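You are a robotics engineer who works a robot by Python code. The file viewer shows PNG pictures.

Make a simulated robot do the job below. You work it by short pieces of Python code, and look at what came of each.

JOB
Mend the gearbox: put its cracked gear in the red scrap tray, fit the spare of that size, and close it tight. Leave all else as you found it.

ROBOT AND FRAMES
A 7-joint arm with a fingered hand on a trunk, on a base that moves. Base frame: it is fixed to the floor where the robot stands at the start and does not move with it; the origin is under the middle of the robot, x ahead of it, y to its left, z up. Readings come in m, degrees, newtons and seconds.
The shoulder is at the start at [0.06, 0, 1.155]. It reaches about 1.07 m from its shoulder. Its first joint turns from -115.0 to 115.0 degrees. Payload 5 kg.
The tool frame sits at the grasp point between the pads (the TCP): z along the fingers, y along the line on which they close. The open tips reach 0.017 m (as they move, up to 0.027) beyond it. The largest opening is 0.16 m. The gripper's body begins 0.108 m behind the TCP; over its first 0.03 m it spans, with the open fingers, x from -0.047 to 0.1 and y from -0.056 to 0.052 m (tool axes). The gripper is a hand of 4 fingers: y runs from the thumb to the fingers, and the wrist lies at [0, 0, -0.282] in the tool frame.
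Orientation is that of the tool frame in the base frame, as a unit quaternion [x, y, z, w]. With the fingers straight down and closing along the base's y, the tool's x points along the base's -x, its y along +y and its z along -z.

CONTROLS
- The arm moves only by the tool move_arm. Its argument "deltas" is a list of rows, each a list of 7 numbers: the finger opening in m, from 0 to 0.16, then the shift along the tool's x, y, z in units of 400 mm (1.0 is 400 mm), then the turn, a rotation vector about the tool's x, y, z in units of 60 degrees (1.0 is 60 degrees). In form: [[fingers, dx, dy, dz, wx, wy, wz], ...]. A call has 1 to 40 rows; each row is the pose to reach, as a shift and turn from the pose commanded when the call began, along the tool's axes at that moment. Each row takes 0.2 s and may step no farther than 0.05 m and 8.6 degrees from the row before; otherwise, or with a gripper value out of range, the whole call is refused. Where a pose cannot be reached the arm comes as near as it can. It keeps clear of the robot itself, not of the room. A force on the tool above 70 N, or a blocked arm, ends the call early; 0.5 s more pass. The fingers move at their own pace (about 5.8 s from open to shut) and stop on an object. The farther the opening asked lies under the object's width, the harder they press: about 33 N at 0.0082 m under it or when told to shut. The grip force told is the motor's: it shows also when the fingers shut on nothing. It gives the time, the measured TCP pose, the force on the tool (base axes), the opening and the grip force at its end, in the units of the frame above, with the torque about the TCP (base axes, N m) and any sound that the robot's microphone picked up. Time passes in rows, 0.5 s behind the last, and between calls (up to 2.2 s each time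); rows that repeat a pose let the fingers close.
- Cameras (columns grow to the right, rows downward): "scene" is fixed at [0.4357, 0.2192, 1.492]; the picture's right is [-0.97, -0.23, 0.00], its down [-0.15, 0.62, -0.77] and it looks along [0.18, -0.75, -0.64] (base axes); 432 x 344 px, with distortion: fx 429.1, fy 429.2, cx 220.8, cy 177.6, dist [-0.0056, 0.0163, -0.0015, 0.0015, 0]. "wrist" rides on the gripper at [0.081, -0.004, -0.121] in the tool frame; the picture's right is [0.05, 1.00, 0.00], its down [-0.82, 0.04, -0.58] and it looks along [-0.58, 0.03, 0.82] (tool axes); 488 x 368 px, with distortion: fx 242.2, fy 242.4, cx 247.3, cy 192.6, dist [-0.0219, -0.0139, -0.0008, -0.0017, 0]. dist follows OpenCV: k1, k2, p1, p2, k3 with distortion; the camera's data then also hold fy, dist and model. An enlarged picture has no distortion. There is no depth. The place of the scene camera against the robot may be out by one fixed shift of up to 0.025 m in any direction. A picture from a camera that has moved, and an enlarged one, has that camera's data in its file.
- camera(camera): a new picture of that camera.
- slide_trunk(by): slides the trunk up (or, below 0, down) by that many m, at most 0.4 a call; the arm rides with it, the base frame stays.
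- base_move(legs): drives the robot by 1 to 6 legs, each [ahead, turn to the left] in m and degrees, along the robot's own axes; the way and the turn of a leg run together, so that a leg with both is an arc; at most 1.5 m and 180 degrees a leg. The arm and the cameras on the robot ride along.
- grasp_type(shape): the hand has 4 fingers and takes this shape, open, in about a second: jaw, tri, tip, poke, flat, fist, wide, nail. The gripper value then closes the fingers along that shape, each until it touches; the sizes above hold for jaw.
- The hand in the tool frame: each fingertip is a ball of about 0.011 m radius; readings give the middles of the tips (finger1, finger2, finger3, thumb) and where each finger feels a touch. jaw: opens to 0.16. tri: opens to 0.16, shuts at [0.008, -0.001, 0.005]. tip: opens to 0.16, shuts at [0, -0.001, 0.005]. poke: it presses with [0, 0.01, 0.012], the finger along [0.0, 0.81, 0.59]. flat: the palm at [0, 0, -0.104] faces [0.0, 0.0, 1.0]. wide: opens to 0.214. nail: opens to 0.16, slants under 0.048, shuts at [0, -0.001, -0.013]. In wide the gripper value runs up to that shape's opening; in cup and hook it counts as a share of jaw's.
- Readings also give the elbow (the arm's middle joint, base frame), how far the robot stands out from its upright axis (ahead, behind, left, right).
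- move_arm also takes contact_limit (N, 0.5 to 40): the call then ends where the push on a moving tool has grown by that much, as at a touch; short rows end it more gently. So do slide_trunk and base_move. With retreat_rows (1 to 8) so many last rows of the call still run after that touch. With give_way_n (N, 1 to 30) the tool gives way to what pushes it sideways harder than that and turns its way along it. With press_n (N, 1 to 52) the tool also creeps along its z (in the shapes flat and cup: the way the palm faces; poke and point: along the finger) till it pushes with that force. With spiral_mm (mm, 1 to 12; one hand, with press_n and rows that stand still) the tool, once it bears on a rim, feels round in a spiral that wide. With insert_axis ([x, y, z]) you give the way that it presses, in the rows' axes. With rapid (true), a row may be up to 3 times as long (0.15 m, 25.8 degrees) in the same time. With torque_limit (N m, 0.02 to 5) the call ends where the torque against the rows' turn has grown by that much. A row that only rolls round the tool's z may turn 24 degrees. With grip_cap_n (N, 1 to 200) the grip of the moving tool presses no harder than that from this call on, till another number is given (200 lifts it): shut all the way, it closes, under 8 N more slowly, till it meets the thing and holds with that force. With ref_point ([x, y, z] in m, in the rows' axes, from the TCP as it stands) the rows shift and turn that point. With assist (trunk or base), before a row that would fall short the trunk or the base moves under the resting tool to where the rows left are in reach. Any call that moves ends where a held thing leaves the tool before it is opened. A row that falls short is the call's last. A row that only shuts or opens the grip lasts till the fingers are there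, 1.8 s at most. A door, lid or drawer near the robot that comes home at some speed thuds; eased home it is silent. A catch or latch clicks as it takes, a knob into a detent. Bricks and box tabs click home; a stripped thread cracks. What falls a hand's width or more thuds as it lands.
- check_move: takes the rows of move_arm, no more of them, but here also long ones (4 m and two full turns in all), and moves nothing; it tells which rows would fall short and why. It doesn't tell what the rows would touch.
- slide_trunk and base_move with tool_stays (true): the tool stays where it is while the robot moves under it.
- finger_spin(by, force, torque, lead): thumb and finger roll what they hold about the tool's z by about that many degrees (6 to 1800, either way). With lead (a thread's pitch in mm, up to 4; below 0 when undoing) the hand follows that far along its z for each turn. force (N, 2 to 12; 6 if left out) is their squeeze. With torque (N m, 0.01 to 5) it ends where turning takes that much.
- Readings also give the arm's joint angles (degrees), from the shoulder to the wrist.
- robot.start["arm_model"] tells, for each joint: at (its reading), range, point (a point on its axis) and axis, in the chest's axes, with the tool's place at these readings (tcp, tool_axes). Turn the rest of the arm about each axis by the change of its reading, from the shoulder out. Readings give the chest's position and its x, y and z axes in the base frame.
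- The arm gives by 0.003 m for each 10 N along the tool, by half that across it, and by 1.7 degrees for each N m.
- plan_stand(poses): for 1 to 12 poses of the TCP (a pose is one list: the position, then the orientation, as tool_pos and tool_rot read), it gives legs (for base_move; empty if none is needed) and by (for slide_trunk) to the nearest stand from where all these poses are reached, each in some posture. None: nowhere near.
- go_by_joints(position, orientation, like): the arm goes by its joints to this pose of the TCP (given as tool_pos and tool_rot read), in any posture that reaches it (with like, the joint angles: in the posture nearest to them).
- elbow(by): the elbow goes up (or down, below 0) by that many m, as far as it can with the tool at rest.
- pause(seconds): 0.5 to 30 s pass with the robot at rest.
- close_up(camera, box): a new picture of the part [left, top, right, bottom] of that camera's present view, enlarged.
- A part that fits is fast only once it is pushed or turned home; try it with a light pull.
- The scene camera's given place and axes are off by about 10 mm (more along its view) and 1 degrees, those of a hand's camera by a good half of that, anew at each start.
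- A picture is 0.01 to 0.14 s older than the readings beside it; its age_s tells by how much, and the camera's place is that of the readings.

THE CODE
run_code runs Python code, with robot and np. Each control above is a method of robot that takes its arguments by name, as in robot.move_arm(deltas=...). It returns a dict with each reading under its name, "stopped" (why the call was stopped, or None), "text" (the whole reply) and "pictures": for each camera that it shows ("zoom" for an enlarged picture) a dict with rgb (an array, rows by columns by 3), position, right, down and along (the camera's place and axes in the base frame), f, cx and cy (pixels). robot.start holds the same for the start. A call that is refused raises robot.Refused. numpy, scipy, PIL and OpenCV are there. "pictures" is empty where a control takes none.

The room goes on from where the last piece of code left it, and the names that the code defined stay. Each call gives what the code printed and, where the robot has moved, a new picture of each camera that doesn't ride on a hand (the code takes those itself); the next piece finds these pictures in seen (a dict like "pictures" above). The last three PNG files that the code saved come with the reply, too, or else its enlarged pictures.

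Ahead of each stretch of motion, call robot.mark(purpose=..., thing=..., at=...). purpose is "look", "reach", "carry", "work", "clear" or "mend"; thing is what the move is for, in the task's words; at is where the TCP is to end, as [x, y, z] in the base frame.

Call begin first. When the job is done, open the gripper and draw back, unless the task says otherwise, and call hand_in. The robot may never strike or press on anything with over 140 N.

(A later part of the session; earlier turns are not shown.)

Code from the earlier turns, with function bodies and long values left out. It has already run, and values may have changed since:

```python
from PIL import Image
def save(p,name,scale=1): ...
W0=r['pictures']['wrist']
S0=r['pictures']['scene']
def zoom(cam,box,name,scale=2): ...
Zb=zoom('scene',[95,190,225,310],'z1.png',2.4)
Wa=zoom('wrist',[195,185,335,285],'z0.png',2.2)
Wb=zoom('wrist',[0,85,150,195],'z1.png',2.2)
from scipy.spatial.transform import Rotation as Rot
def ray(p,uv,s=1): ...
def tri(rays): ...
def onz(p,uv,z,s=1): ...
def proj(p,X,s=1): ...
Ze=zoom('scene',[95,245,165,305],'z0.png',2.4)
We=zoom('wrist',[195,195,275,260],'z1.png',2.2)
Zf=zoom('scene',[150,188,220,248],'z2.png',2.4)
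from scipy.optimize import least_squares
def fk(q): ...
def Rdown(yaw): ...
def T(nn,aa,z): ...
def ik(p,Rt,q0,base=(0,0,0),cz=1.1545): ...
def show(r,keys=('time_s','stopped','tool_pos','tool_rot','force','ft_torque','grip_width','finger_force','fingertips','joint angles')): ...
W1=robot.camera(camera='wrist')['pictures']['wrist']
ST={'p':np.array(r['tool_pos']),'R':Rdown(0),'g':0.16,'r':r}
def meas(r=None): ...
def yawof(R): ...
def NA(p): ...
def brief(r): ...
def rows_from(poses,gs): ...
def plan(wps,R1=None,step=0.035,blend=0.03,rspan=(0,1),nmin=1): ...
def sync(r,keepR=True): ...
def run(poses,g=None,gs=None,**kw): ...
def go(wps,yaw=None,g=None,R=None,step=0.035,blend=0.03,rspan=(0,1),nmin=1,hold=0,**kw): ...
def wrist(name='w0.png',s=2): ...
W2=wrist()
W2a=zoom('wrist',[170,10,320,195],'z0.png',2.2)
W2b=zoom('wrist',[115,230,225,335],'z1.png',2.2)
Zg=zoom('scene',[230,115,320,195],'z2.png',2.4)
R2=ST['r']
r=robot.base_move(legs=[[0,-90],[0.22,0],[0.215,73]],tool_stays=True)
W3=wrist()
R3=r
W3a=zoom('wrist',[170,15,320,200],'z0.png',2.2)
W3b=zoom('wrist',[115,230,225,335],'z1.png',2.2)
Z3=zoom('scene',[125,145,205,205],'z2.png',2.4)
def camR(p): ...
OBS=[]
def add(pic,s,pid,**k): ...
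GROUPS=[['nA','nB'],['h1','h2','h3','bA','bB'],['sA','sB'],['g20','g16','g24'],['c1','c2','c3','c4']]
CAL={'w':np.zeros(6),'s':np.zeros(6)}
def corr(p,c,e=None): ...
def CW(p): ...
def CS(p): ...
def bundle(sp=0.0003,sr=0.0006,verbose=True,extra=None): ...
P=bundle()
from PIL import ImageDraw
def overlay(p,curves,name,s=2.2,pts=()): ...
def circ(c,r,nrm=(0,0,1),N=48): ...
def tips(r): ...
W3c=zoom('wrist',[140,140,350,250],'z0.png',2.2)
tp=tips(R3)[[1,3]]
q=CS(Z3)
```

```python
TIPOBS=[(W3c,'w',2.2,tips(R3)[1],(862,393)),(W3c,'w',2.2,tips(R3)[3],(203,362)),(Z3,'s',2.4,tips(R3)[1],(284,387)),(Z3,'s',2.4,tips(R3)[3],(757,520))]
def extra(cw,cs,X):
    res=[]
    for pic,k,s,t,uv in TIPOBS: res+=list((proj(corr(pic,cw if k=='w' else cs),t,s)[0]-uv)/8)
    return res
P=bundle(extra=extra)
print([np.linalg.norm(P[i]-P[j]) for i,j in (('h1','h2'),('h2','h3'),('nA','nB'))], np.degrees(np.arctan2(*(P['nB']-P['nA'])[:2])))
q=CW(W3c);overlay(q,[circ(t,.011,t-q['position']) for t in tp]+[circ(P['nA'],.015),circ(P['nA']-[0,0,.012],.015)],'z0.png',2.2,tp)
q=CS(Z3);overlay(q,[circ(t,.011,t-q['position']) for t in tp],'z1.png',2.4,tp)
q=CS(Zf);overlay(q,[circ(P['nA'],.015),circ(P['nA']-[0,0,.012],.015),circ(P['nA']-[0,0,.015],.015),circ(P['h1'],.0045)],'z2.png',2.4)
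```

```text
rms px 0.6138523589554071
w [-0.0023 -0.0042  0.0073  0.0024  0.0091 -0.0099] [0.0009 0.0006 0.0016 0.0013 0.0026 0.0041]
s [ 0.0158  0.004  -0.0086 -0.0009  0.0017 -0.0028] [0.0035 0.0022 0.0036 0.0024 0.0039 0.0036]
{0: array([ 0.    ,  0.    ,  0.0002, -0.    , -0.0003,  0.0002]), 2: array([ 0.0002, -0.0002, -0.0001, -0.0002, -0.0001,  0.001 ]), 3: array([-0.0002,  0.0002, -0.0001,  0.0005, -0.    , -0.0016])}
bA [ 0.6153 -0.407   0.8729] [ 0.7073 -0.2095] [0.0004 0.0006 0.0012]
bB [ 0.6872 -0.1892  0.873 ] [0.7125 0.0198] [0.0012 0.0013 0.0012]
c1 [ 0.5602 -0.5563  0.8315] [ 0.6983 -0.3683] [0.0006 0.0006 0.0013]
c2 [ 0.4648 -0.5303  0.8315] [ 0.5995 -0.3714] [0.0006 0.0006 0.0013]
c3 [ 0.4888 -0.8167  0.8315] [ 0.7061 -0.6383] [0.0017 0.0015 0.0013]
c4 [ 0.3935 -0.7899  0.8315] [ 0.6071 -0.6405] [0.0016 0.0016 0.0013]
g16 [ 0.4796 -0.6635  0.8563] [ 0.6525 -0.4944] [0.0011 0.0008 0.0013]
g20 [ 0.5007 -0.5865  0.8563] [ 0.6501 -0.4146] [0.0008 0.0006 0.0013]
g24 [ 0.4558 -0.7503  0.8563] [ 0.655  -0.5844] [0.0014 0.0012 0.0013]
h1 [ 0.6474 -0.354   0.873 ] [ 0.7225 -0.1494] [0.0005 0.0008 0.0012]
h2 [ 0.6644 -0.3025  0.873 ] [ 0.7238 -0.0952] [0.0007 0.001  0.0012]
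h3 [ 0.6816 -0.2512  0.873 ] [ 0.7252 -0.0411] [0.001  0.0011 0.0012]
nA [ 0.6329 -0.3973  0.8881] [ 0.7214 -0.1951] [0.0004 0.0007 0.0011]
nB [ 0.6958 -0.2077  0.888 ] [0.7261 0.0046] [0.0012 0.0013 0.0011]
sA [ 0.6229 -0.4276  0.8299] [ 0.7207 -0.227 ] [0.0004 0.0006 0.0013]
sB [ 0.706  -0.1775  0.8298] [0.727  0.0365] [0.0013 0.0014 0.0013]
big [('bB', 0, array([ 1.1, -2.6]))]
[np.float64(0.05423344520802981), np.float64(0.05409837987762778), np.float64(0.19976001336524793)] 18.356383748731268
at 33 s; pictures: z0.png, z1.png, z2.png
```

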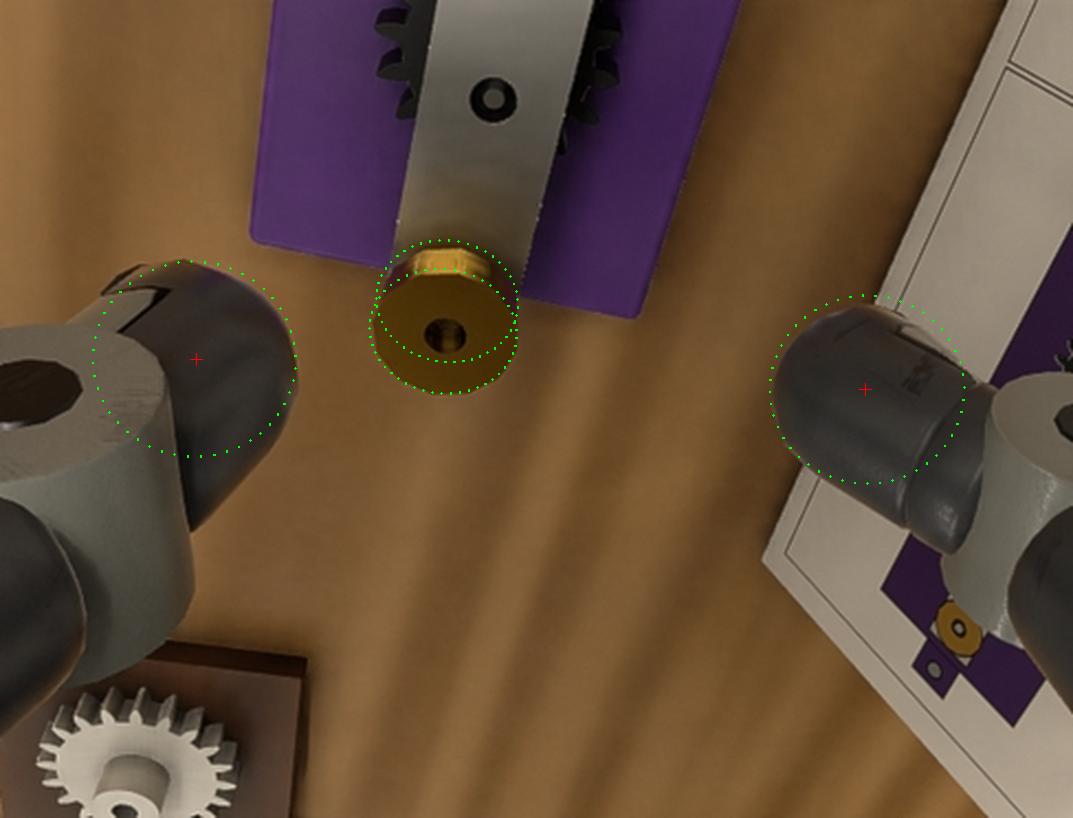

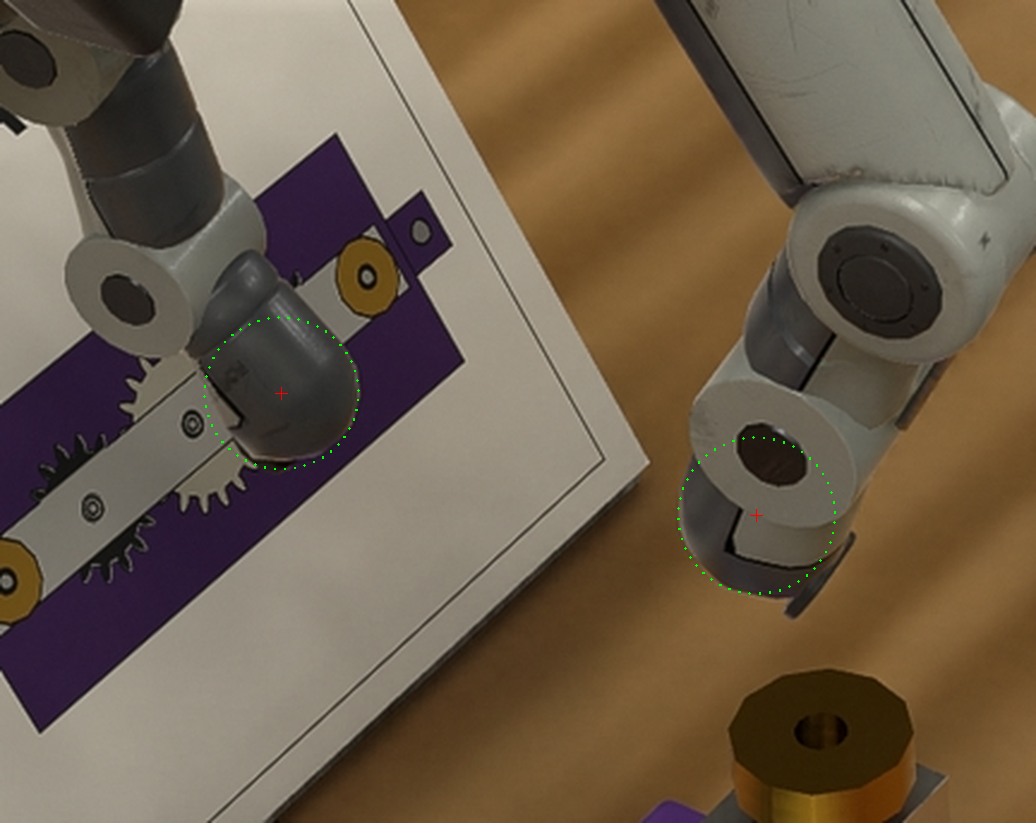

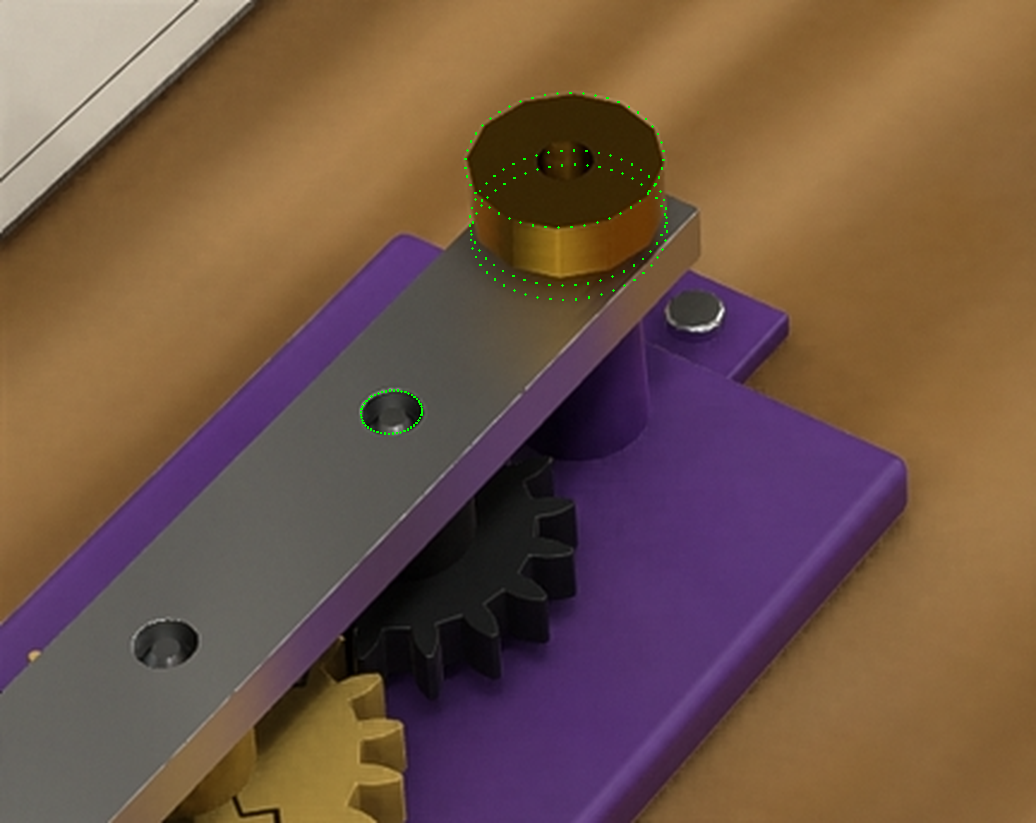

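```python
ang=18.35;a=np.array([np.sin(np.radians(ang)),np.cos(np.radians(ang)),0]);n=np.array([a[1],-a[0],0])
c,_=tri([ray(CS(Z3),(650,463),2.4),ray(CW(W3),(580,450),2),ray(CW(W0),(335,485),2)]);print('sign corner',NA(c),_)
o,d=ray(CS(S0),(224,128),2);X=o+d*((c-o)@a)/(d@a);print('sign top',NA(X));SIGN=(NA(c),NA(X))
print({k:NA(v) for k,v in P.items()})
MID=np.array([0.0005,-0.0012,0.0047])
def tcp_for(c,R): return np.array(c)-R.apply(MID)
yA=-99;pA=tcp_for(P['nA']-[0,0,0.004],Rdown(yA))
robot.mark(purpose='reach',thing='first thumb nut',at=pA.tolist())
r=go([pA+[0,0,0.04],pA],yaw=yA,g=0.044,step=0.02)
W4=wrist();R4=r
W4a=zoom('wrist',[160,120,330,260],'z0.png',2.2)
Z4=zoom('scene',[150,170,230,240],'z1.png',2.4)
```

```text
sign corner [ 0.8345 -0.2714  0.8294] [1.0, 1.2, 0.6]
sign top [ 0.982  -0.2714  1.0884]
{'bA': array([ 0.7121, -0.1926,  0.8729]), 'bB': array([0.7118, 0.0367, 0.873 ]), 'c1': array([ 0.7069, -0.3516,  0.8315]), 'c2': array([ 0.6082, -0.357 ,  0.8315]), 'c3': array([ 0.7211, -0.6213,  0.8315]), 'c4': array([ 0.6221, -0.6259,  0.8315]), 'g16': array([ 0.6641, -0.4787,  0.8563]), 'g20': array([ 0.6598, -0.399 ,  0.8563]), 'g24': array([ 0.6688, -0.5686,  0.8563]), 'h1': array([ 0.7259, -0.1322,  0.873 ]), 'h2': array([ 0.7259, -0.0779,  0.873 ]), 'h3': array([ 0.726 , -0.0238,  0.873 ]), 'nA': array([ 0.7258, -0.1779,  0.8881]), 'nB': array([0.7258, 0.0219, 0.888 ]), 'sA': array([ 0.7259, -0.2098,  0.8299]), 'sB': array([0.7259, 0.0538, 0.8298])}
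t 34.6 stop: None | p [ 0.6348 -0.398   0.8889] na [ 0.7278 -0.1779] yaw -98.9 z [-0.003  0.    -1.   ] F [-0.2, 0.3, -0.3] T [0.02, 0.0, -0.01] w 0.0434 ff 0.1
    {'fingertips': [[0.0297, 0.1176, -0.0089], [0.0001, 0.0319, 0.0061], [-0.0303, 0.1247, -0.0146], [-0.0004, -0.0339, 0.0037]], 'joint angles': [-21.6, 27.4, -7.8, 120.6, -3.0, 38.0, -7.4], "joints allow a turn about the tool's z of": [270.0, -210.0]}
at 35 s; pictures: scene, w0.png, z0.png, z1.png
```

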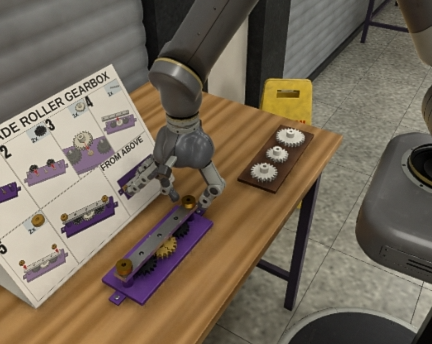

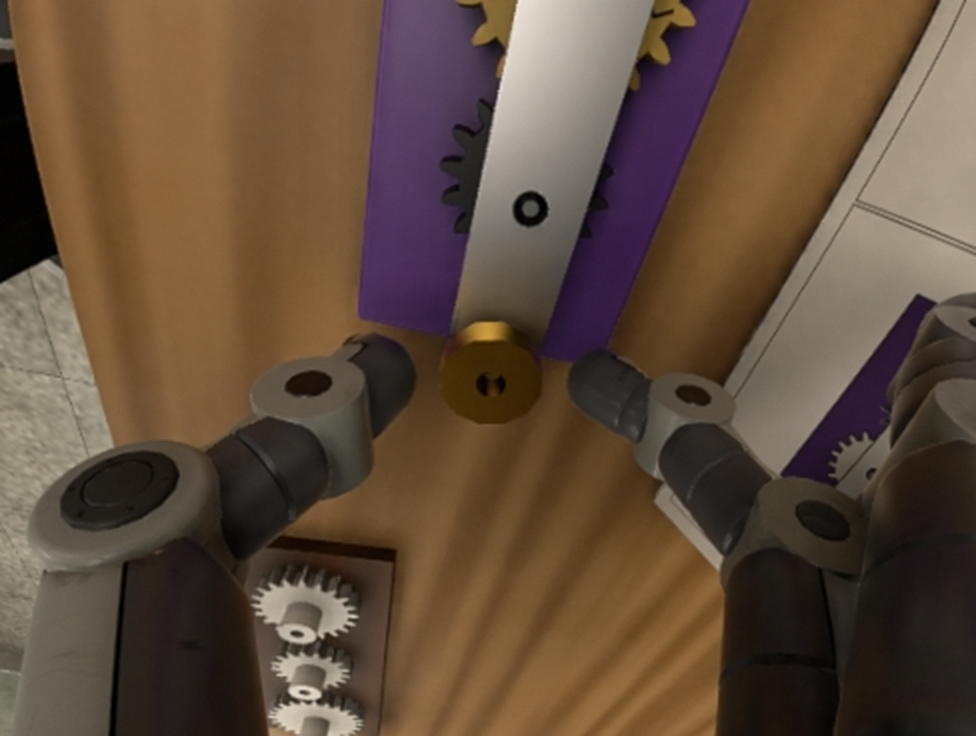

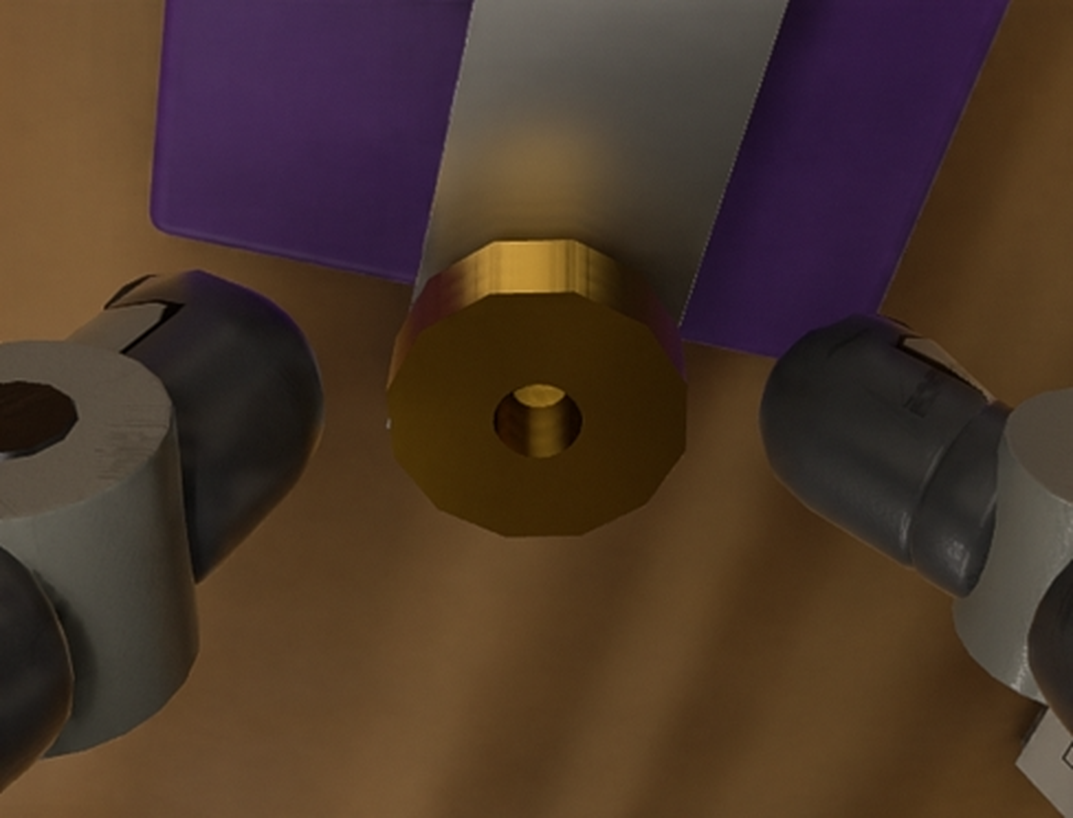

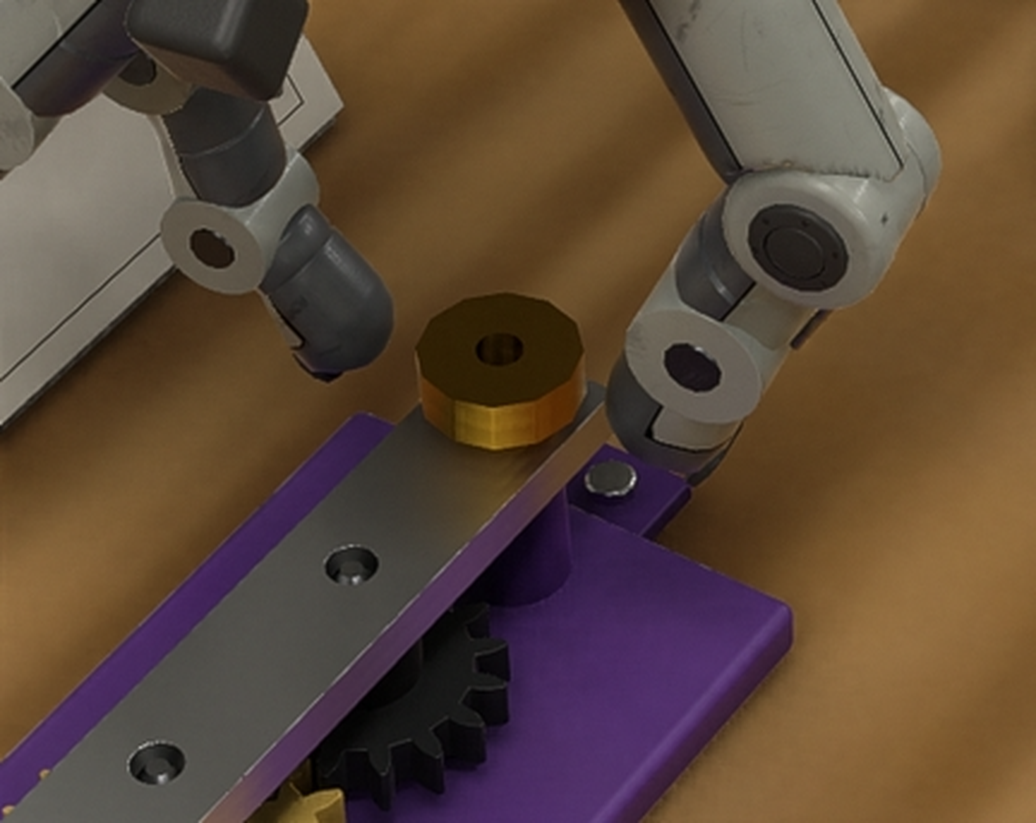

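```python
add(W4a,2.2,4,nA=(538,421));add(W4,2,4,h1=(530.5,208),g20=(297,634),g16=(305,692))
P=bundle(extra=extra,verbose=False);print({k:NA(P[k]) for k in ('nA','nB','h2')})
robot.mark(purpose='work',thing='first thumb nut',at=ST['p'].tolist())
r=robot.finger_spin(by=-360,lead=-1.25,force=8);ST['r']=r;print(r['text'])
W5a=zoom('wrist',[160,120,330,260],'z0.png',2.2)
Z5=zoom('scene',[150,170,230,240],'z1.png',2.4)
```

```text
rms px 0.6290144658689222
w [-0.0018 -0.0039  0.0079  0.0034  0.0081 -0.0069] [0.0008 0.0006 0.0016 0.0012 0.0025 0.0041]
s [ 0.0152  0.0032 -0.0093 -0.0025  0.0025 -0.0007] [0.0034 0.0021 0.0031 0.0024 0.0037 0.0036]
big [('bB', 0, array([ 1.2, -2.9]))]
{'nA': array([ 0.726 , -0.1779,  0.8873]), 'nB': array([0.7267, 0.0219, 0.8873]), 'h2': array([ 0.7264, -0.0779,  0.8722])}
time_s: 73.0
tool_pos: [0.6331, -0.3981, 0.8879]
tool_rot: [-0.692, 0.722, 0.008, -0.008]
force: [0.3, -0.5, -0.7]
mean force: [0.31, 0.17, -0.3]
ft_torque: [-0.04, -0.01, 0.0]
grip_width: 0.0331
finger_force: 0.1
shape: tip
fingertips: [[0.0298, 0.1231, -0.0136], [0.0002, 0.0281, 0.0068], [-0.0306, 0.1209, -0.0118], [0.0002, -0.0312, 0.0052]]
joint angles: [18.3, 33.7, 39.1, 119.8, -45.5, 45.6, -161.5]
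elbow: [0.3938, -0.5051, 1.461]
trunk travel left (down, up): [-0.764, 0.226]
robot x, y, heading: [0.1196, -0.377, -15.7]
stands out: [0.582, 0.302, 0.345, 0.345]
chest position: [0.1239, -0.3775, 1.1544]
chest axes: [[0.9634, -0.2682, -0.0001], [0.2682, 0.9634, -0.0001], [0.0001, 0.0, 1.0]]
fingers rolled: -360.0
strokes: 5
at 73 s; pictures: scene, z0.png, z1.png
```

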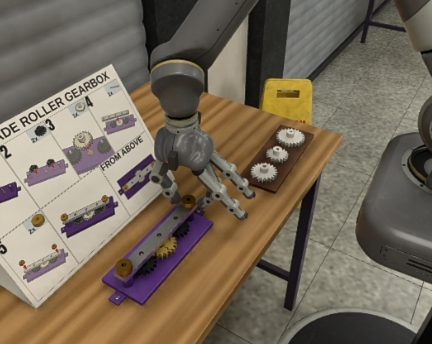

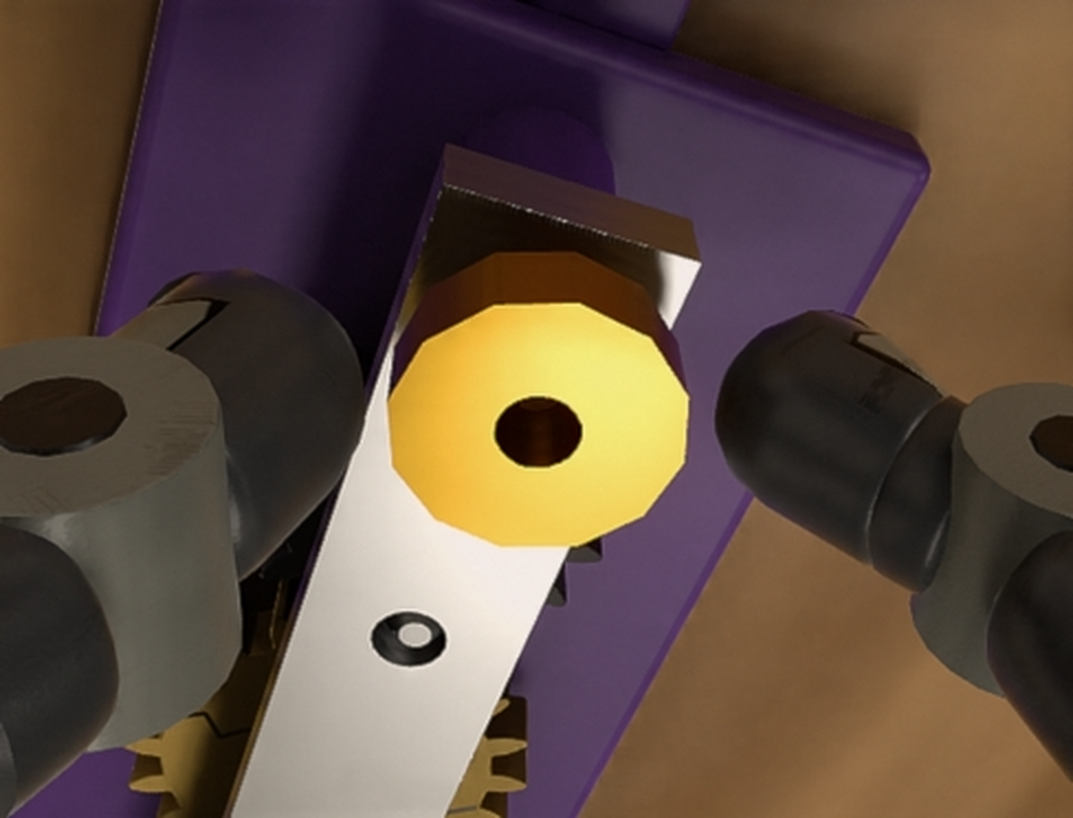

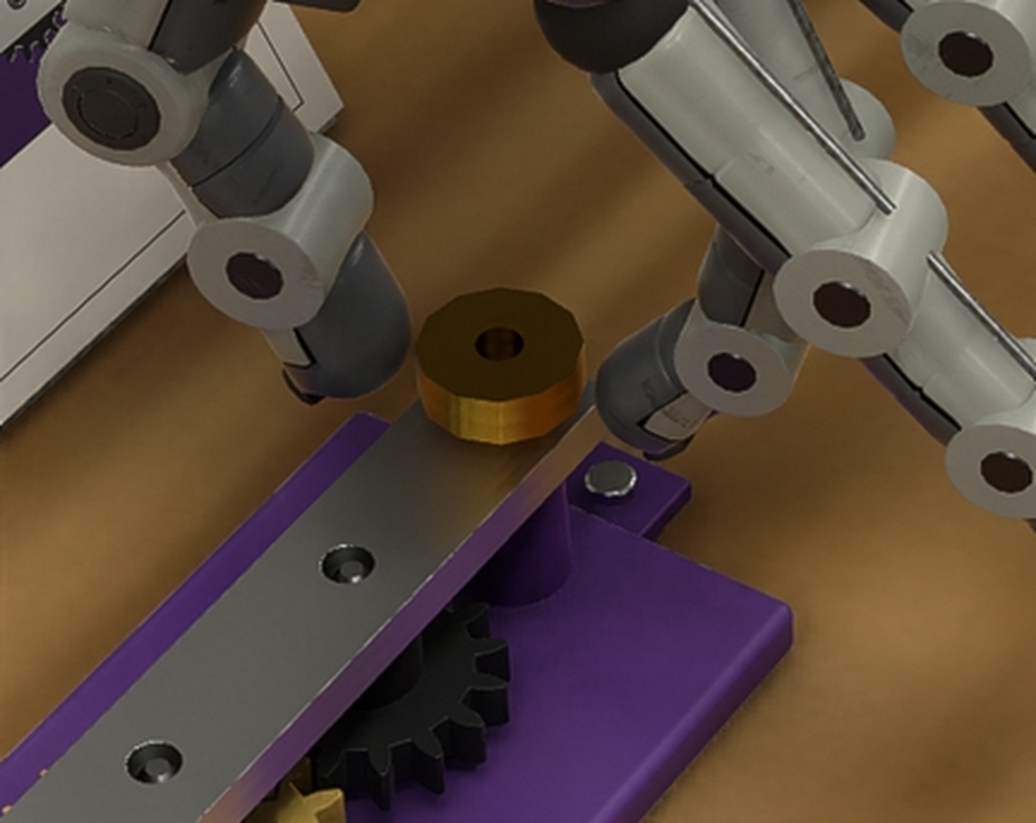

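```python
def height_at(pic,uv,s,xy):
    o,d=ray(pic,uv,s);t=((np.array(xy[:2])-o[:2])@d[:2])/(d[:2]@d[:2]);return o+t*d
print(height_at(CS(Z4),(499,349),2.4,P['nA']),height_at(CS(Z5),(499.5,343.5),2.4,P['nA']))
print(tri([ray(CS(Z5),(499.5,343.5),2.4),ray(CW(W5a),(538,431.5),2.2)]))
R5=r;sync(r,keepR=False);ST['g']=0.034
y=yawof(ST['R']);MID=np.array([0.0002,-0.0013,0.0055])
r=go([tcp_for([*P['nA'][:2],0.8886-0.0035],Rdown(y))],yaw=y,nmin=2)
r=robot.finger_spin(by=-540,lead=-1.25,force=8);ST['r']=r;print(r['text'])
W6a=zoom('wrist',[160,120,330,260],'z0.png',2.2)
Z6=zoom('scene',[150,170,230,240],'z1.png',2.4)
```

```text
[ 0.6331 -0.3974  0.8872] [ 0.633  -0.3975  0.8885]
(array([ 0.6342, -0.3975,  0.8884]), [1.1, 1.1])
t 73.9 stop: None | p [ 0.6304 -0.3965  0.8924] na [ 0.7232 -0.1779] yaw 87.6 z [-0.001 -0.001 -1.   ] F [-0.2, -0.2, 0.4] T [-0.01, -0.01, 0.02] w 0.033 ff 0.1
    {'fingertips': [[0.0303, 0.1252, -0.0145], [0.0002, 0.0281, 0.0068], [-0.0297, 0.122, -0.0121], [0.0002, -0.0312, 0.0052]], 'joint angles': [18.6, 32.4, 39.4, 121.4, -45.4, 43.6, -160.2], "joints allow a turn about the tool's z of": [360.0, -20.0]}
time_s: 113.9
tool_pos: [0.6336, -0.3976, 0.8941]
tool_rot: [-0.695, 0.719, -0.002, -0.003]
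force: [0.3, 1.3, 0.0]
mean force: [-0.32, 0.08, -0.45]
ft_torque: [0.0, 0.0, 0.0]
grip_width: 0.0328
finger_force: 0.0
shape: tip
fingertips: [[0.03, 0.1227, -0.0136], [-0.0003, 0.0268, 0.0059], [-0.0298, 0.1244, -0.014], [0.0002, -0.0312, 0.0052]]
joint angles: [21.0, 33.6, 42.4, 120.9, -48.6, 45.4, -159.0]
elbow: [0.3852, -0.5136, 1.4622]
trunk travel left (down, up): [-0.764, 0.226]
robot x, y, heading: [0.1196, -0.377, -15.7]
stands out: [0.581, 0.302, 0.345, 0.345]
chest position: [0.1239, -0.3775, 1.1544]
chest axes: [[0.9634, -0.2682, -0.0001], [0.2682, 0.9634, -0.0001], [0.0001, 0.0, 1.0]]
fingers rolled: -540.0
strokes: 4
at 114 s; pictures: scene, z0.png, z1.png
```

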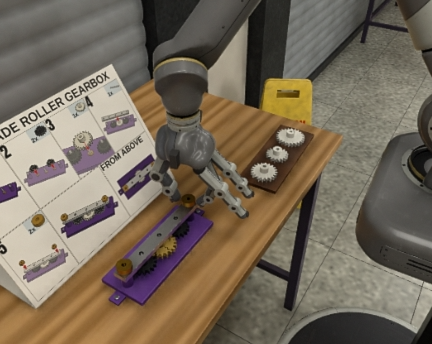

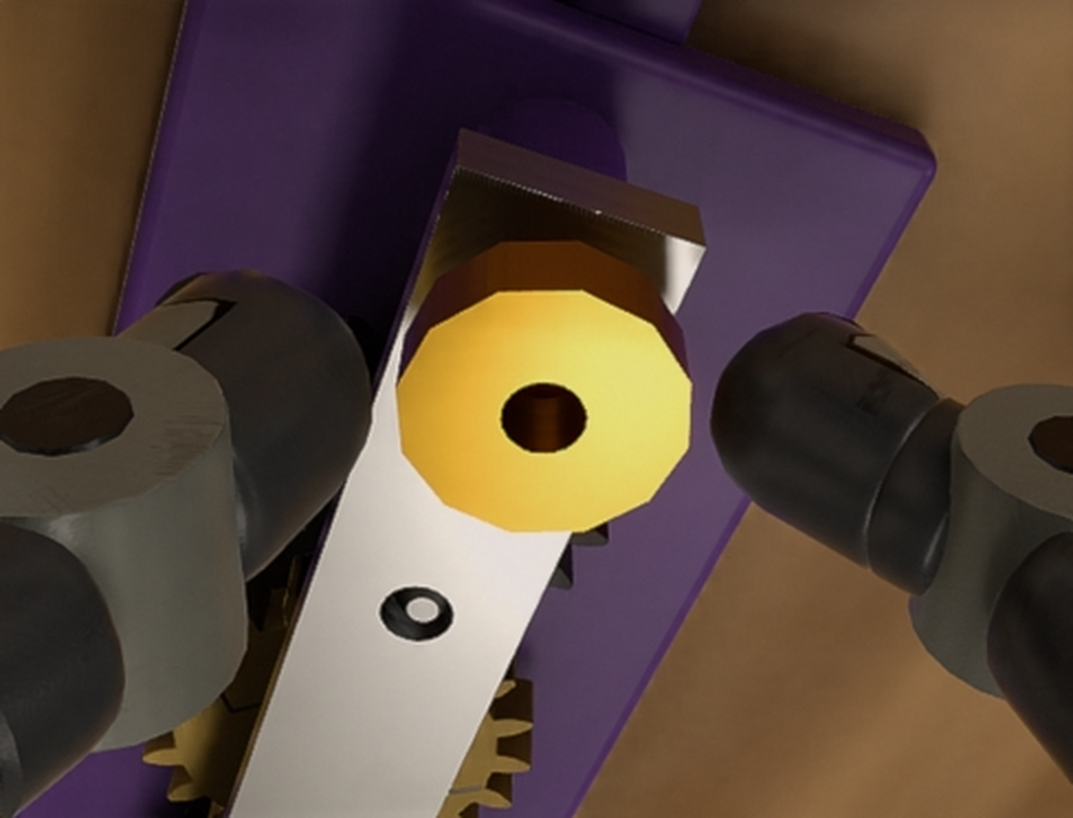

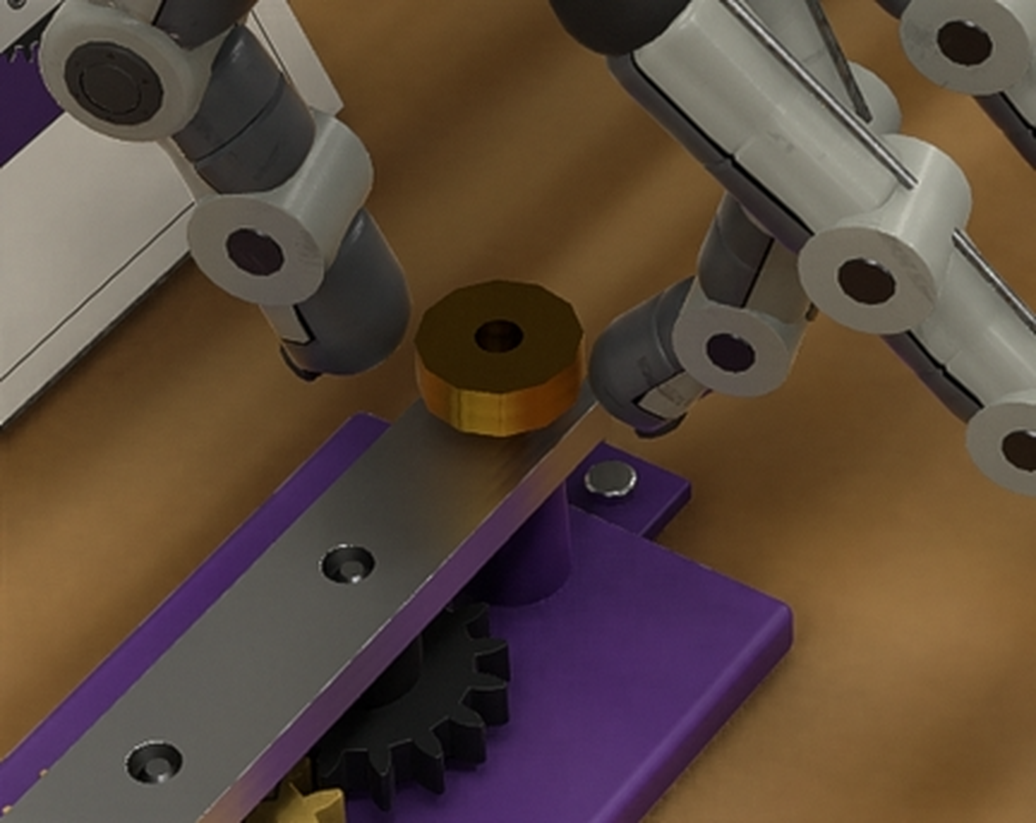

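```python
R6=r
add(W5a,2.2,5,nA5=(538,431.5),h1b=(408.5,638.5),bAb=(699,263));add(Z5,2.4,'S',nA5=(499.5,343.5),h1b=(347,563.5))
add(W6a,2.2,6,nA6=(544,417.5),h1b=(416.5,613.5),bAb=(705,246));add(Z6,2.4,'S',nA6=(498.5,336))
GROUPS[1]+=['h1b','bAb']
def extra2(cw,cs,X):
    res=extra(cw,cs,X)
    for k in ('nA5','nA6'): res+=list((X[k]-X['nA'])[:2]/0.0002)
    return res
P=bundle(extra=extra2,sp=0.0005,sr=0.001)
for p,rr in ((W4,R4),(W5a,R5),(W6a,R6)):
    tp,tR=meas(rr);print(tR.inv().apply(p['position']-tp),np.degrees((tR.inv()*camR(p)).as_rotvec()))
```

```text
rms px 0.5698077812371264
w [-0.0007 -0.0042  0.008   0.0025  0.0061 -0.0053] [0.0005 0.0005 0.0012 0.0013 0.002  0.0029]
s [ 0.0125  0.004  -0.01   -0.0017  0.0048  0.0009] [0.0028 0.0022 0.0031 0.0024 0.0031 0.0027]
{0: array([ 0.0001,  0.    ,  0.0002,  0.0001, -0.0005,  0.0003]), 2: array([ 0.0002,  0.0001, -0.0002,  0.0001,  0.0001,  0.0014]), 3: array([-0.0001,  0.0006, -0.0002,  0.0008, -0.0002, -0.0016]), 4: array([-0.    , -0.0012,  0.0002, -0.0005, -0.    , -0.    ]), 5: array([-0.0006, -0.0004, -0.    , -0.0001,  0.0002,  0.0002]), 6: array([ 0.    ,  0.0004,  0.0001,  0.0002,  0.    , -0.0002])}
bA [ 0.6161 -0.4071  0.8719] [ 0.7129 -0.1924] [0.0003 0.0003 0.0009]
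bAb [ 0.6169 -0.4075  0.872 ] [ 0.7138 -0.1926] [0.0003 0.0003 0.0009]
bB [ 0.6893 -0.1893  0.872 ] [0.7139 0.0374] [0.0007 0.0009 0.0009]
c1 [ 0.5602 -0.5563  0.8302] [ 0.7069 -0.3516] [0.0006 0.0006 0.0011]
c2 [ 0.4648 -0.5298  0.8302] [ 0.6079 -0.3565] [0.0007 0.0007 0.0011]
c3 [ 0.4874 -0.8165  0.8302] [ 0.7196 -0.6216] [0.0014 0.0014 0.0011]
c4 [ 0.3921 -0.7891  0.8302] [ 0.6206 -0.6256] [0.0013 0.0015 0.0011]
g16 [ 0.4789 -0.6633  0.8551] [ 0.6633 -0.4788] [0.0009 0.0009 0.0011]
g20 [ 0.5004 -0.5863  0.8551] [ 0.6595 -0.3989] [0.0007 0.0007 0.001 ]
g24 [ 0.4546 -0.7499  0.855 ] [ 0.6676 -0.5687] [0.0012 0.0012 0.0011]
h1 [ 0.6485 -0.3541  0.872 ] [ 0.727  -0.1319] [0.0003 0.0004 0.0009]
h1b [ 0.6492 -0.3543  0.872 ] [ 0.7278 -0.1319] [0.0003 0.0004 0.0009]
h2 [ 0.6659 -0.3026  0.872 ] [ 0.7274 -0.0776] [0.0004 0.0005 0.0009]
h3 [ 0.6834 -0.2513  0.872 ] [ 0.7278 -0.0234] [0.0005 0.0007 0.0009]
nA [ 0.6339 -0.3975  0.887 ] [ 0.7268 -0.1777] [0.0003 0.0003 0.0009]
nA5 [ 0.6338 -0.3976  0.8882] [ 0.7268 -0.1778] [0.0003 0.0003 0.0009]
nA6 [ 0.6338 -0.3975  0.8901] [ 0.7268 -0.1777] [0.0003 0.0003 0.0009]
nB [ 0.6979 -0.2079  0.887 ] [0.7279 0.0224] [0.0007 0.0008 0.0009]
sA [ 0.6237 -0.4278  0.8287] [ 0.7267 -0.2097] [0.0003 0.0004 0.001 ]
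sB [ 0.7083 -0.1776  0.8287] [0.7282 0.0545] [0.0008 0.0009 0.001 ]
big [('bB', 0, array([ 1.2, -2.7]))]
[ 0.0818 -0.0039 -0.1202] [-27.9533 -26.8278  84.0358]
[ 0.0803 -0.0046 -0.1221] [-28.2111 -26.6601  84.139 ]
[ 0.082  -0.004  -0.1202] [-28.2214 -26.8185  84.0946]
at 114 s; pictures: none, as the robot has not moved
```

```python
sync(r,keepR=False);ST['g']=0.0328
r=go([ST['p']-[0,0,0.0015]])
r=robot.finger_spin(by=-900,lead=-1.25,force=8);ST['r']=r;print(r['text'])
W7a=zoom('wrist',[160,120,330,260],'z0.png',2.2)
Z7=zoom('scene',[150,170,230,240],'z1.png',2.4)
```

```text
t 114.6 stop: None | p [ 0.6346 -0.3967  0.8924] na [ 0.7272 -0.1767] yaw 88.1 z [-0.002 -0.007 -1.   ] F [-0.9, 0.1, -0.2] T [-0.01, -0.01, 0.0] w 0.0328 ff 0.1
    {'fingertips': [[0.0297, 0.1252, -0.0146], [-0.0003, 0.0268, 0.0059], [-0.0295, 0.1233, -0.0135], [0.0002, -0.0312, 0.0052]], 'joint angles': [20.9, 33.8, 42.2, 120.9, -48.8, 45.2, -158.8], "joints allow a turn about the tool's z of": [360.0, -20.0]}
time_s: 153.1
tool_pos: [0.6347, -0.3967, 0.898]
tool_rot: [-0.699, 0.715, -0.002, -0.003]
force: [-0.3, -0.4, 0.2]
ft_torque: [-0.02, 0.02, -0.01]
grip_width: 0.0242
finger_force: 8.2
shape: tip
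fingertips: [[0.0298, 0.0946, 0.0039], [0.0005, 0.0228, 0.0059], [-0.03, 0.095, 0.0028], [0.0001, -0.0237, 0.0046]]
touch: [-, [0.0006, 0.0147, 0.0057], -, [-0.001, -0.0133, 0.0045]]
joint angles: [22.3, 33.8, 44.1, 120.5, -49.7, 47.0, -159.5]
elbow: [0.3862, -0.5187, 1.4632]
trunk travel left (down, up): [-0.765, 0.225]
robot x, y, heading: [0.1196, -0.377, -15.7]
stands out: [0.579, 0.302, 0.345, 0.345]
chest position: [0.1239, -0.3775, 1.1544]
chest axes: [[0.9634, -0.2682, -0.0001], [0.2682, 0.9634, -0.0001], [0.0001, 0.0, 1.0]]
fingers rolled: -540.0
strokes: 4
stopped: it has come off its thread and is still held
at 153 s; pictures: scene, z0.png, z1.png
```

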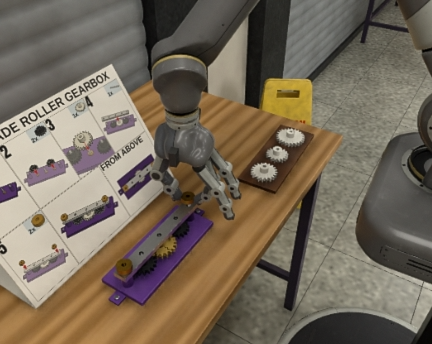

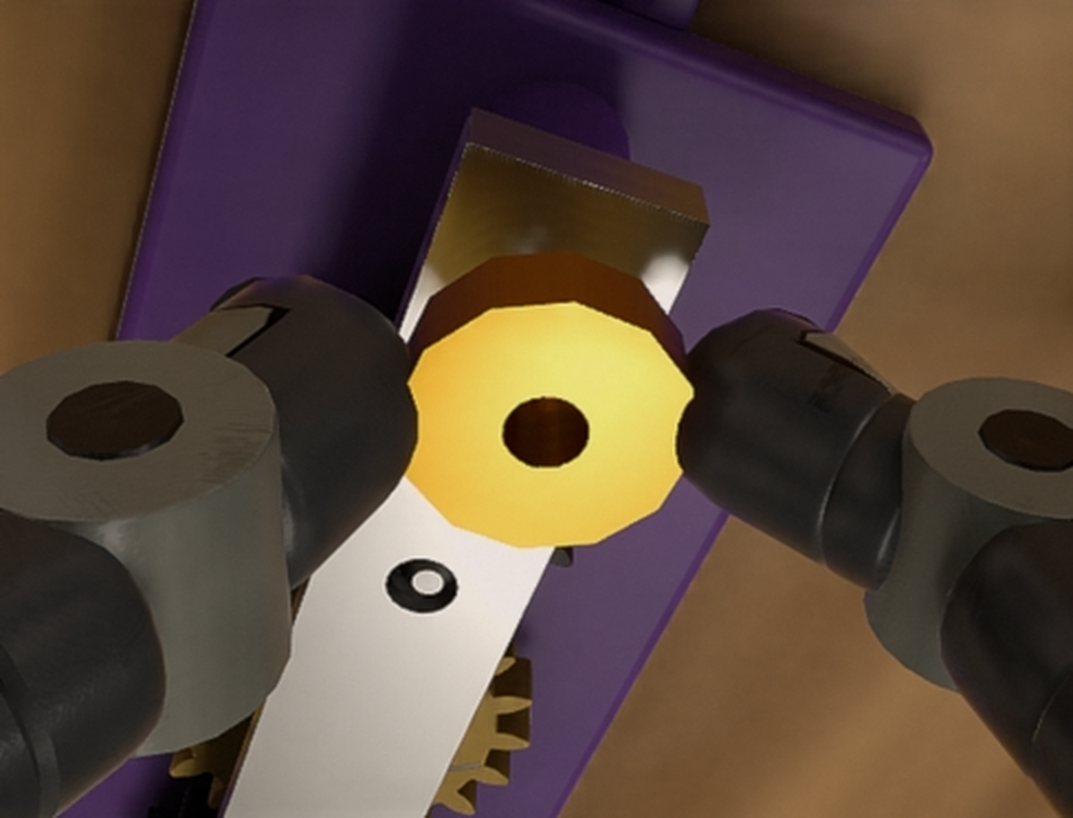

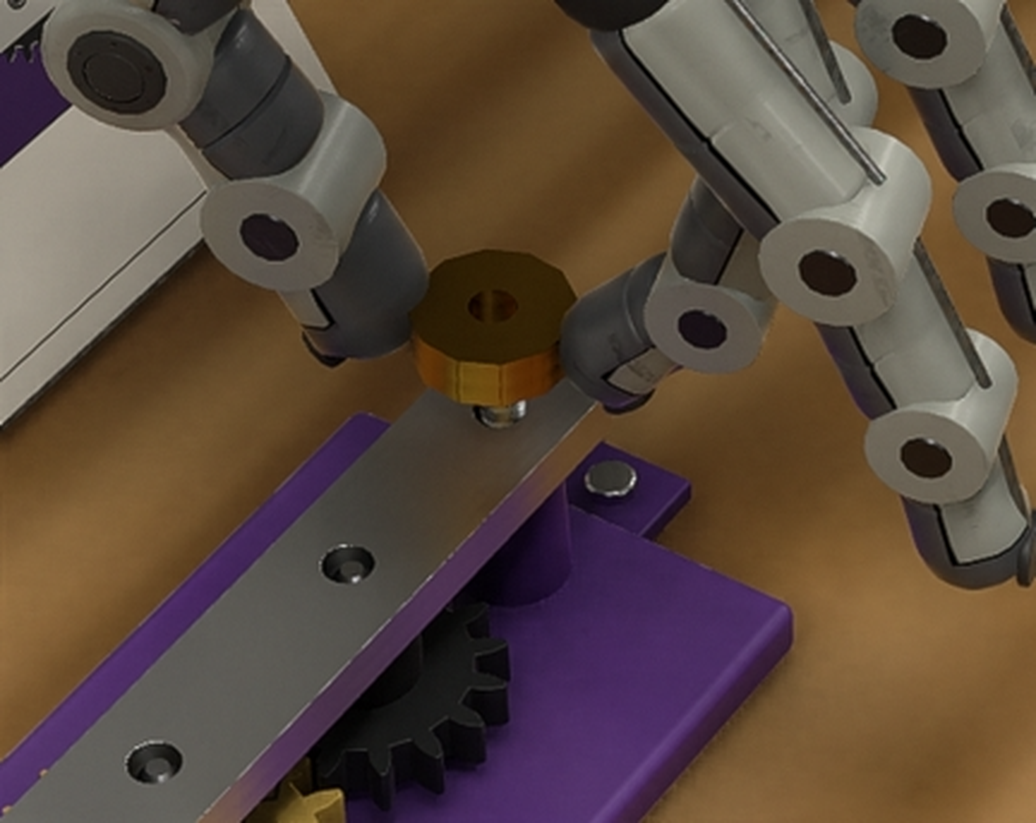

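```python
R7=r;sync(r,keepR=False)
X,e=tri([ray(CS(Z7),(492,305),2.4),ray(CW(W7a),(546,432),2.2)]);print(X,e,ST['R'].inv().apply(X-ST['p']))
print('table',height_at(CS(Zg),(519,812),2.4,P['c2']),height_at(CS(Zg),(132,677),2.4,P['c1']))
print('edge',[NA(onz(CW(W3),uv,0.822,2)) for uv in [(160,20),(192,320),(205,420)]])
parkA=T(.645,-.255,0.822+0.017)
robot.mark(purpose='carry',thing='first thumb nut',at=parkA.tolist())
r=go([ST['p']+[0,0,0.022],parkA+[0,0,0.07],parkA+[0,0,0.010]],yaw=25,g=0.0,grip_cap_n=8,step=0.02,rspan=(0.05,0.9))
Z8=zoom('scene',[185,185,255,245],'z1.png',2.4)
W8a=zoom('wrist',[160,120,330,260],'z0.png',2.2)
```

```text
[ 0.6345 -0.3977  0.8971] [0.2, 0.2] [0.001  0.0001 0.0009]
table [ 0.4646 -0.5298  0.8217] [ 0.5597 -0.5564  0.8216]
edge [array([ 0.5606, -0.0638,  0.822 ]), array([ 0.5584, -0.2272,  0.822 ]), array([ 0.5571, -0.3131,  0.822 ])]
t 155.9 stop: None | p [ 0.5293 -0.4465  0.851 ] na [ 0.643  -0.2572] yaw 25.3 z [-0.007 -0.006 -1.   ] F [0.3, 0.6, -1.2] T [0.02, -0.05, -0.02] w 0.0242 ff 7.9
    {'fingertips': [[0.0298, 0.0946, 0.0039], [0.0005, 0.0228, 0.0059], [-0.03, 0.095, 0.0028], [0.0001, -0.0237, 0.0046]], 'touch': [None, [0.0015, 0.0138, 0.0057], None, [-0.0015, -0.0146, 0.0047]], 'joint angles': [17.3, 26.6, 26.2, 137.6, -39.7, 25.1, -99.1], "joints allow a turn about the tool's z of": [360.0, -90.0]}
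at 156 s; pictures: scene, z1.png, z0.png
```

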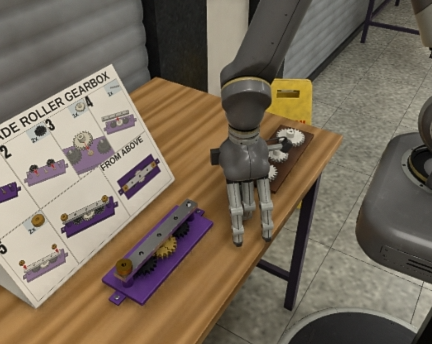

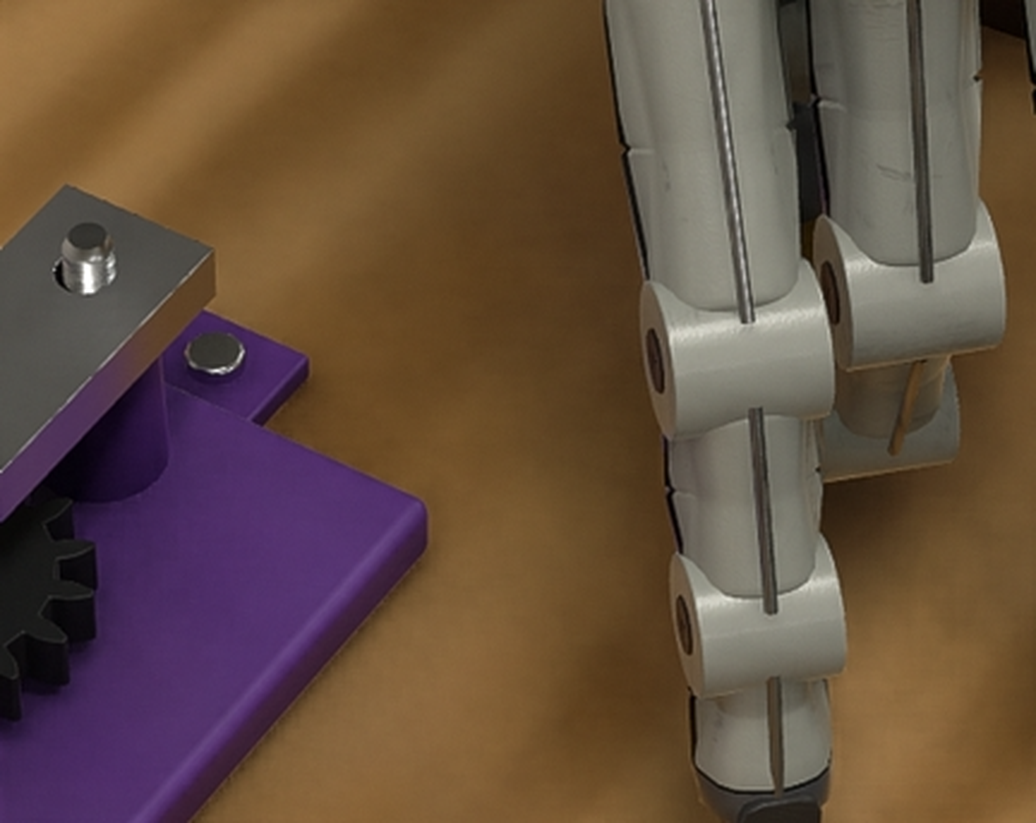

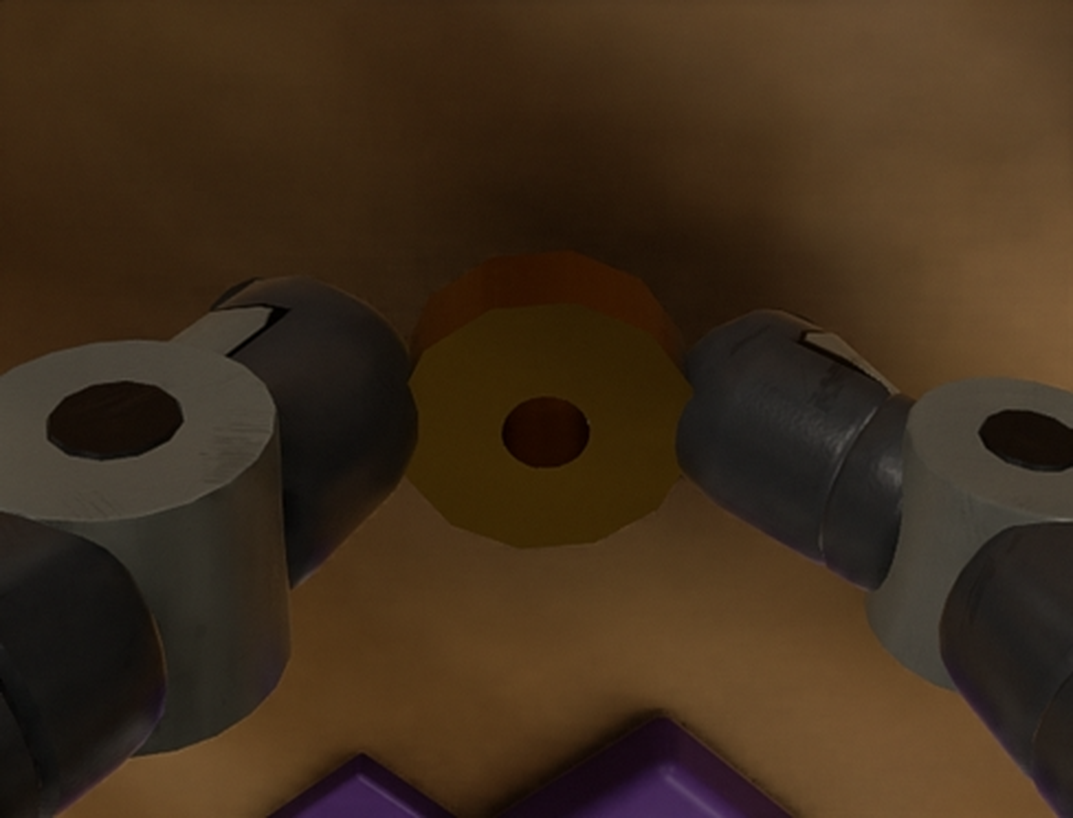

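```python
sync(r,keepR=False)
p0=ST['p'].copy();Rl=Rdown(25)
ps=[(p0-[0,0,d],Rl) for d in (0.004,0.007,0.009,0.0105,0.012,0.0135,0.015,0.0165,0.018)]
r=run(ps,contact_limit=3)
W9a=zoom('wrist',[160,120,330,260],'z0.png',2.2)
```

```text
t 157.7 stop: stopped in row 6: the force on the tool changed by as much as was asked; the commanded pose now lies on the row's line, as far along as the tool got | p [ 0.5308 -0.4473  0.8387] na [ 0.6446 -0.2574] yaw 24.7 z [ 0.001  0.004 -1.   ] F [0.0, -1.1, 0.7] T [-0.05, -0.04, 0.02] w 0.0244 ff 7.7
    {'fingertips': [[0.0298, 0.0946, 0.0039], [0.0005, 0.0228, 0.0059], [-0.03, 0.095, 0.0028], [0.0001, -0.0237, 0.0046]], 'touch': [None, [0.0011, 0.0149, 0.0059], None, [-0.0006, -0.0162, 0.0057]], 'joint angles': [16.4, 28.2, 24.6, 137.6, -40.5, 22.7, -97.3], "joints allow a turn about the tool's z of": [360.0, -90.0], 'stopped in row 6': "the force on the tool changed by as much as was asked; the commanded pose now lies on the row's line, as far along as the tool got"}
at 158 s; pictures: scene, z0.png
```

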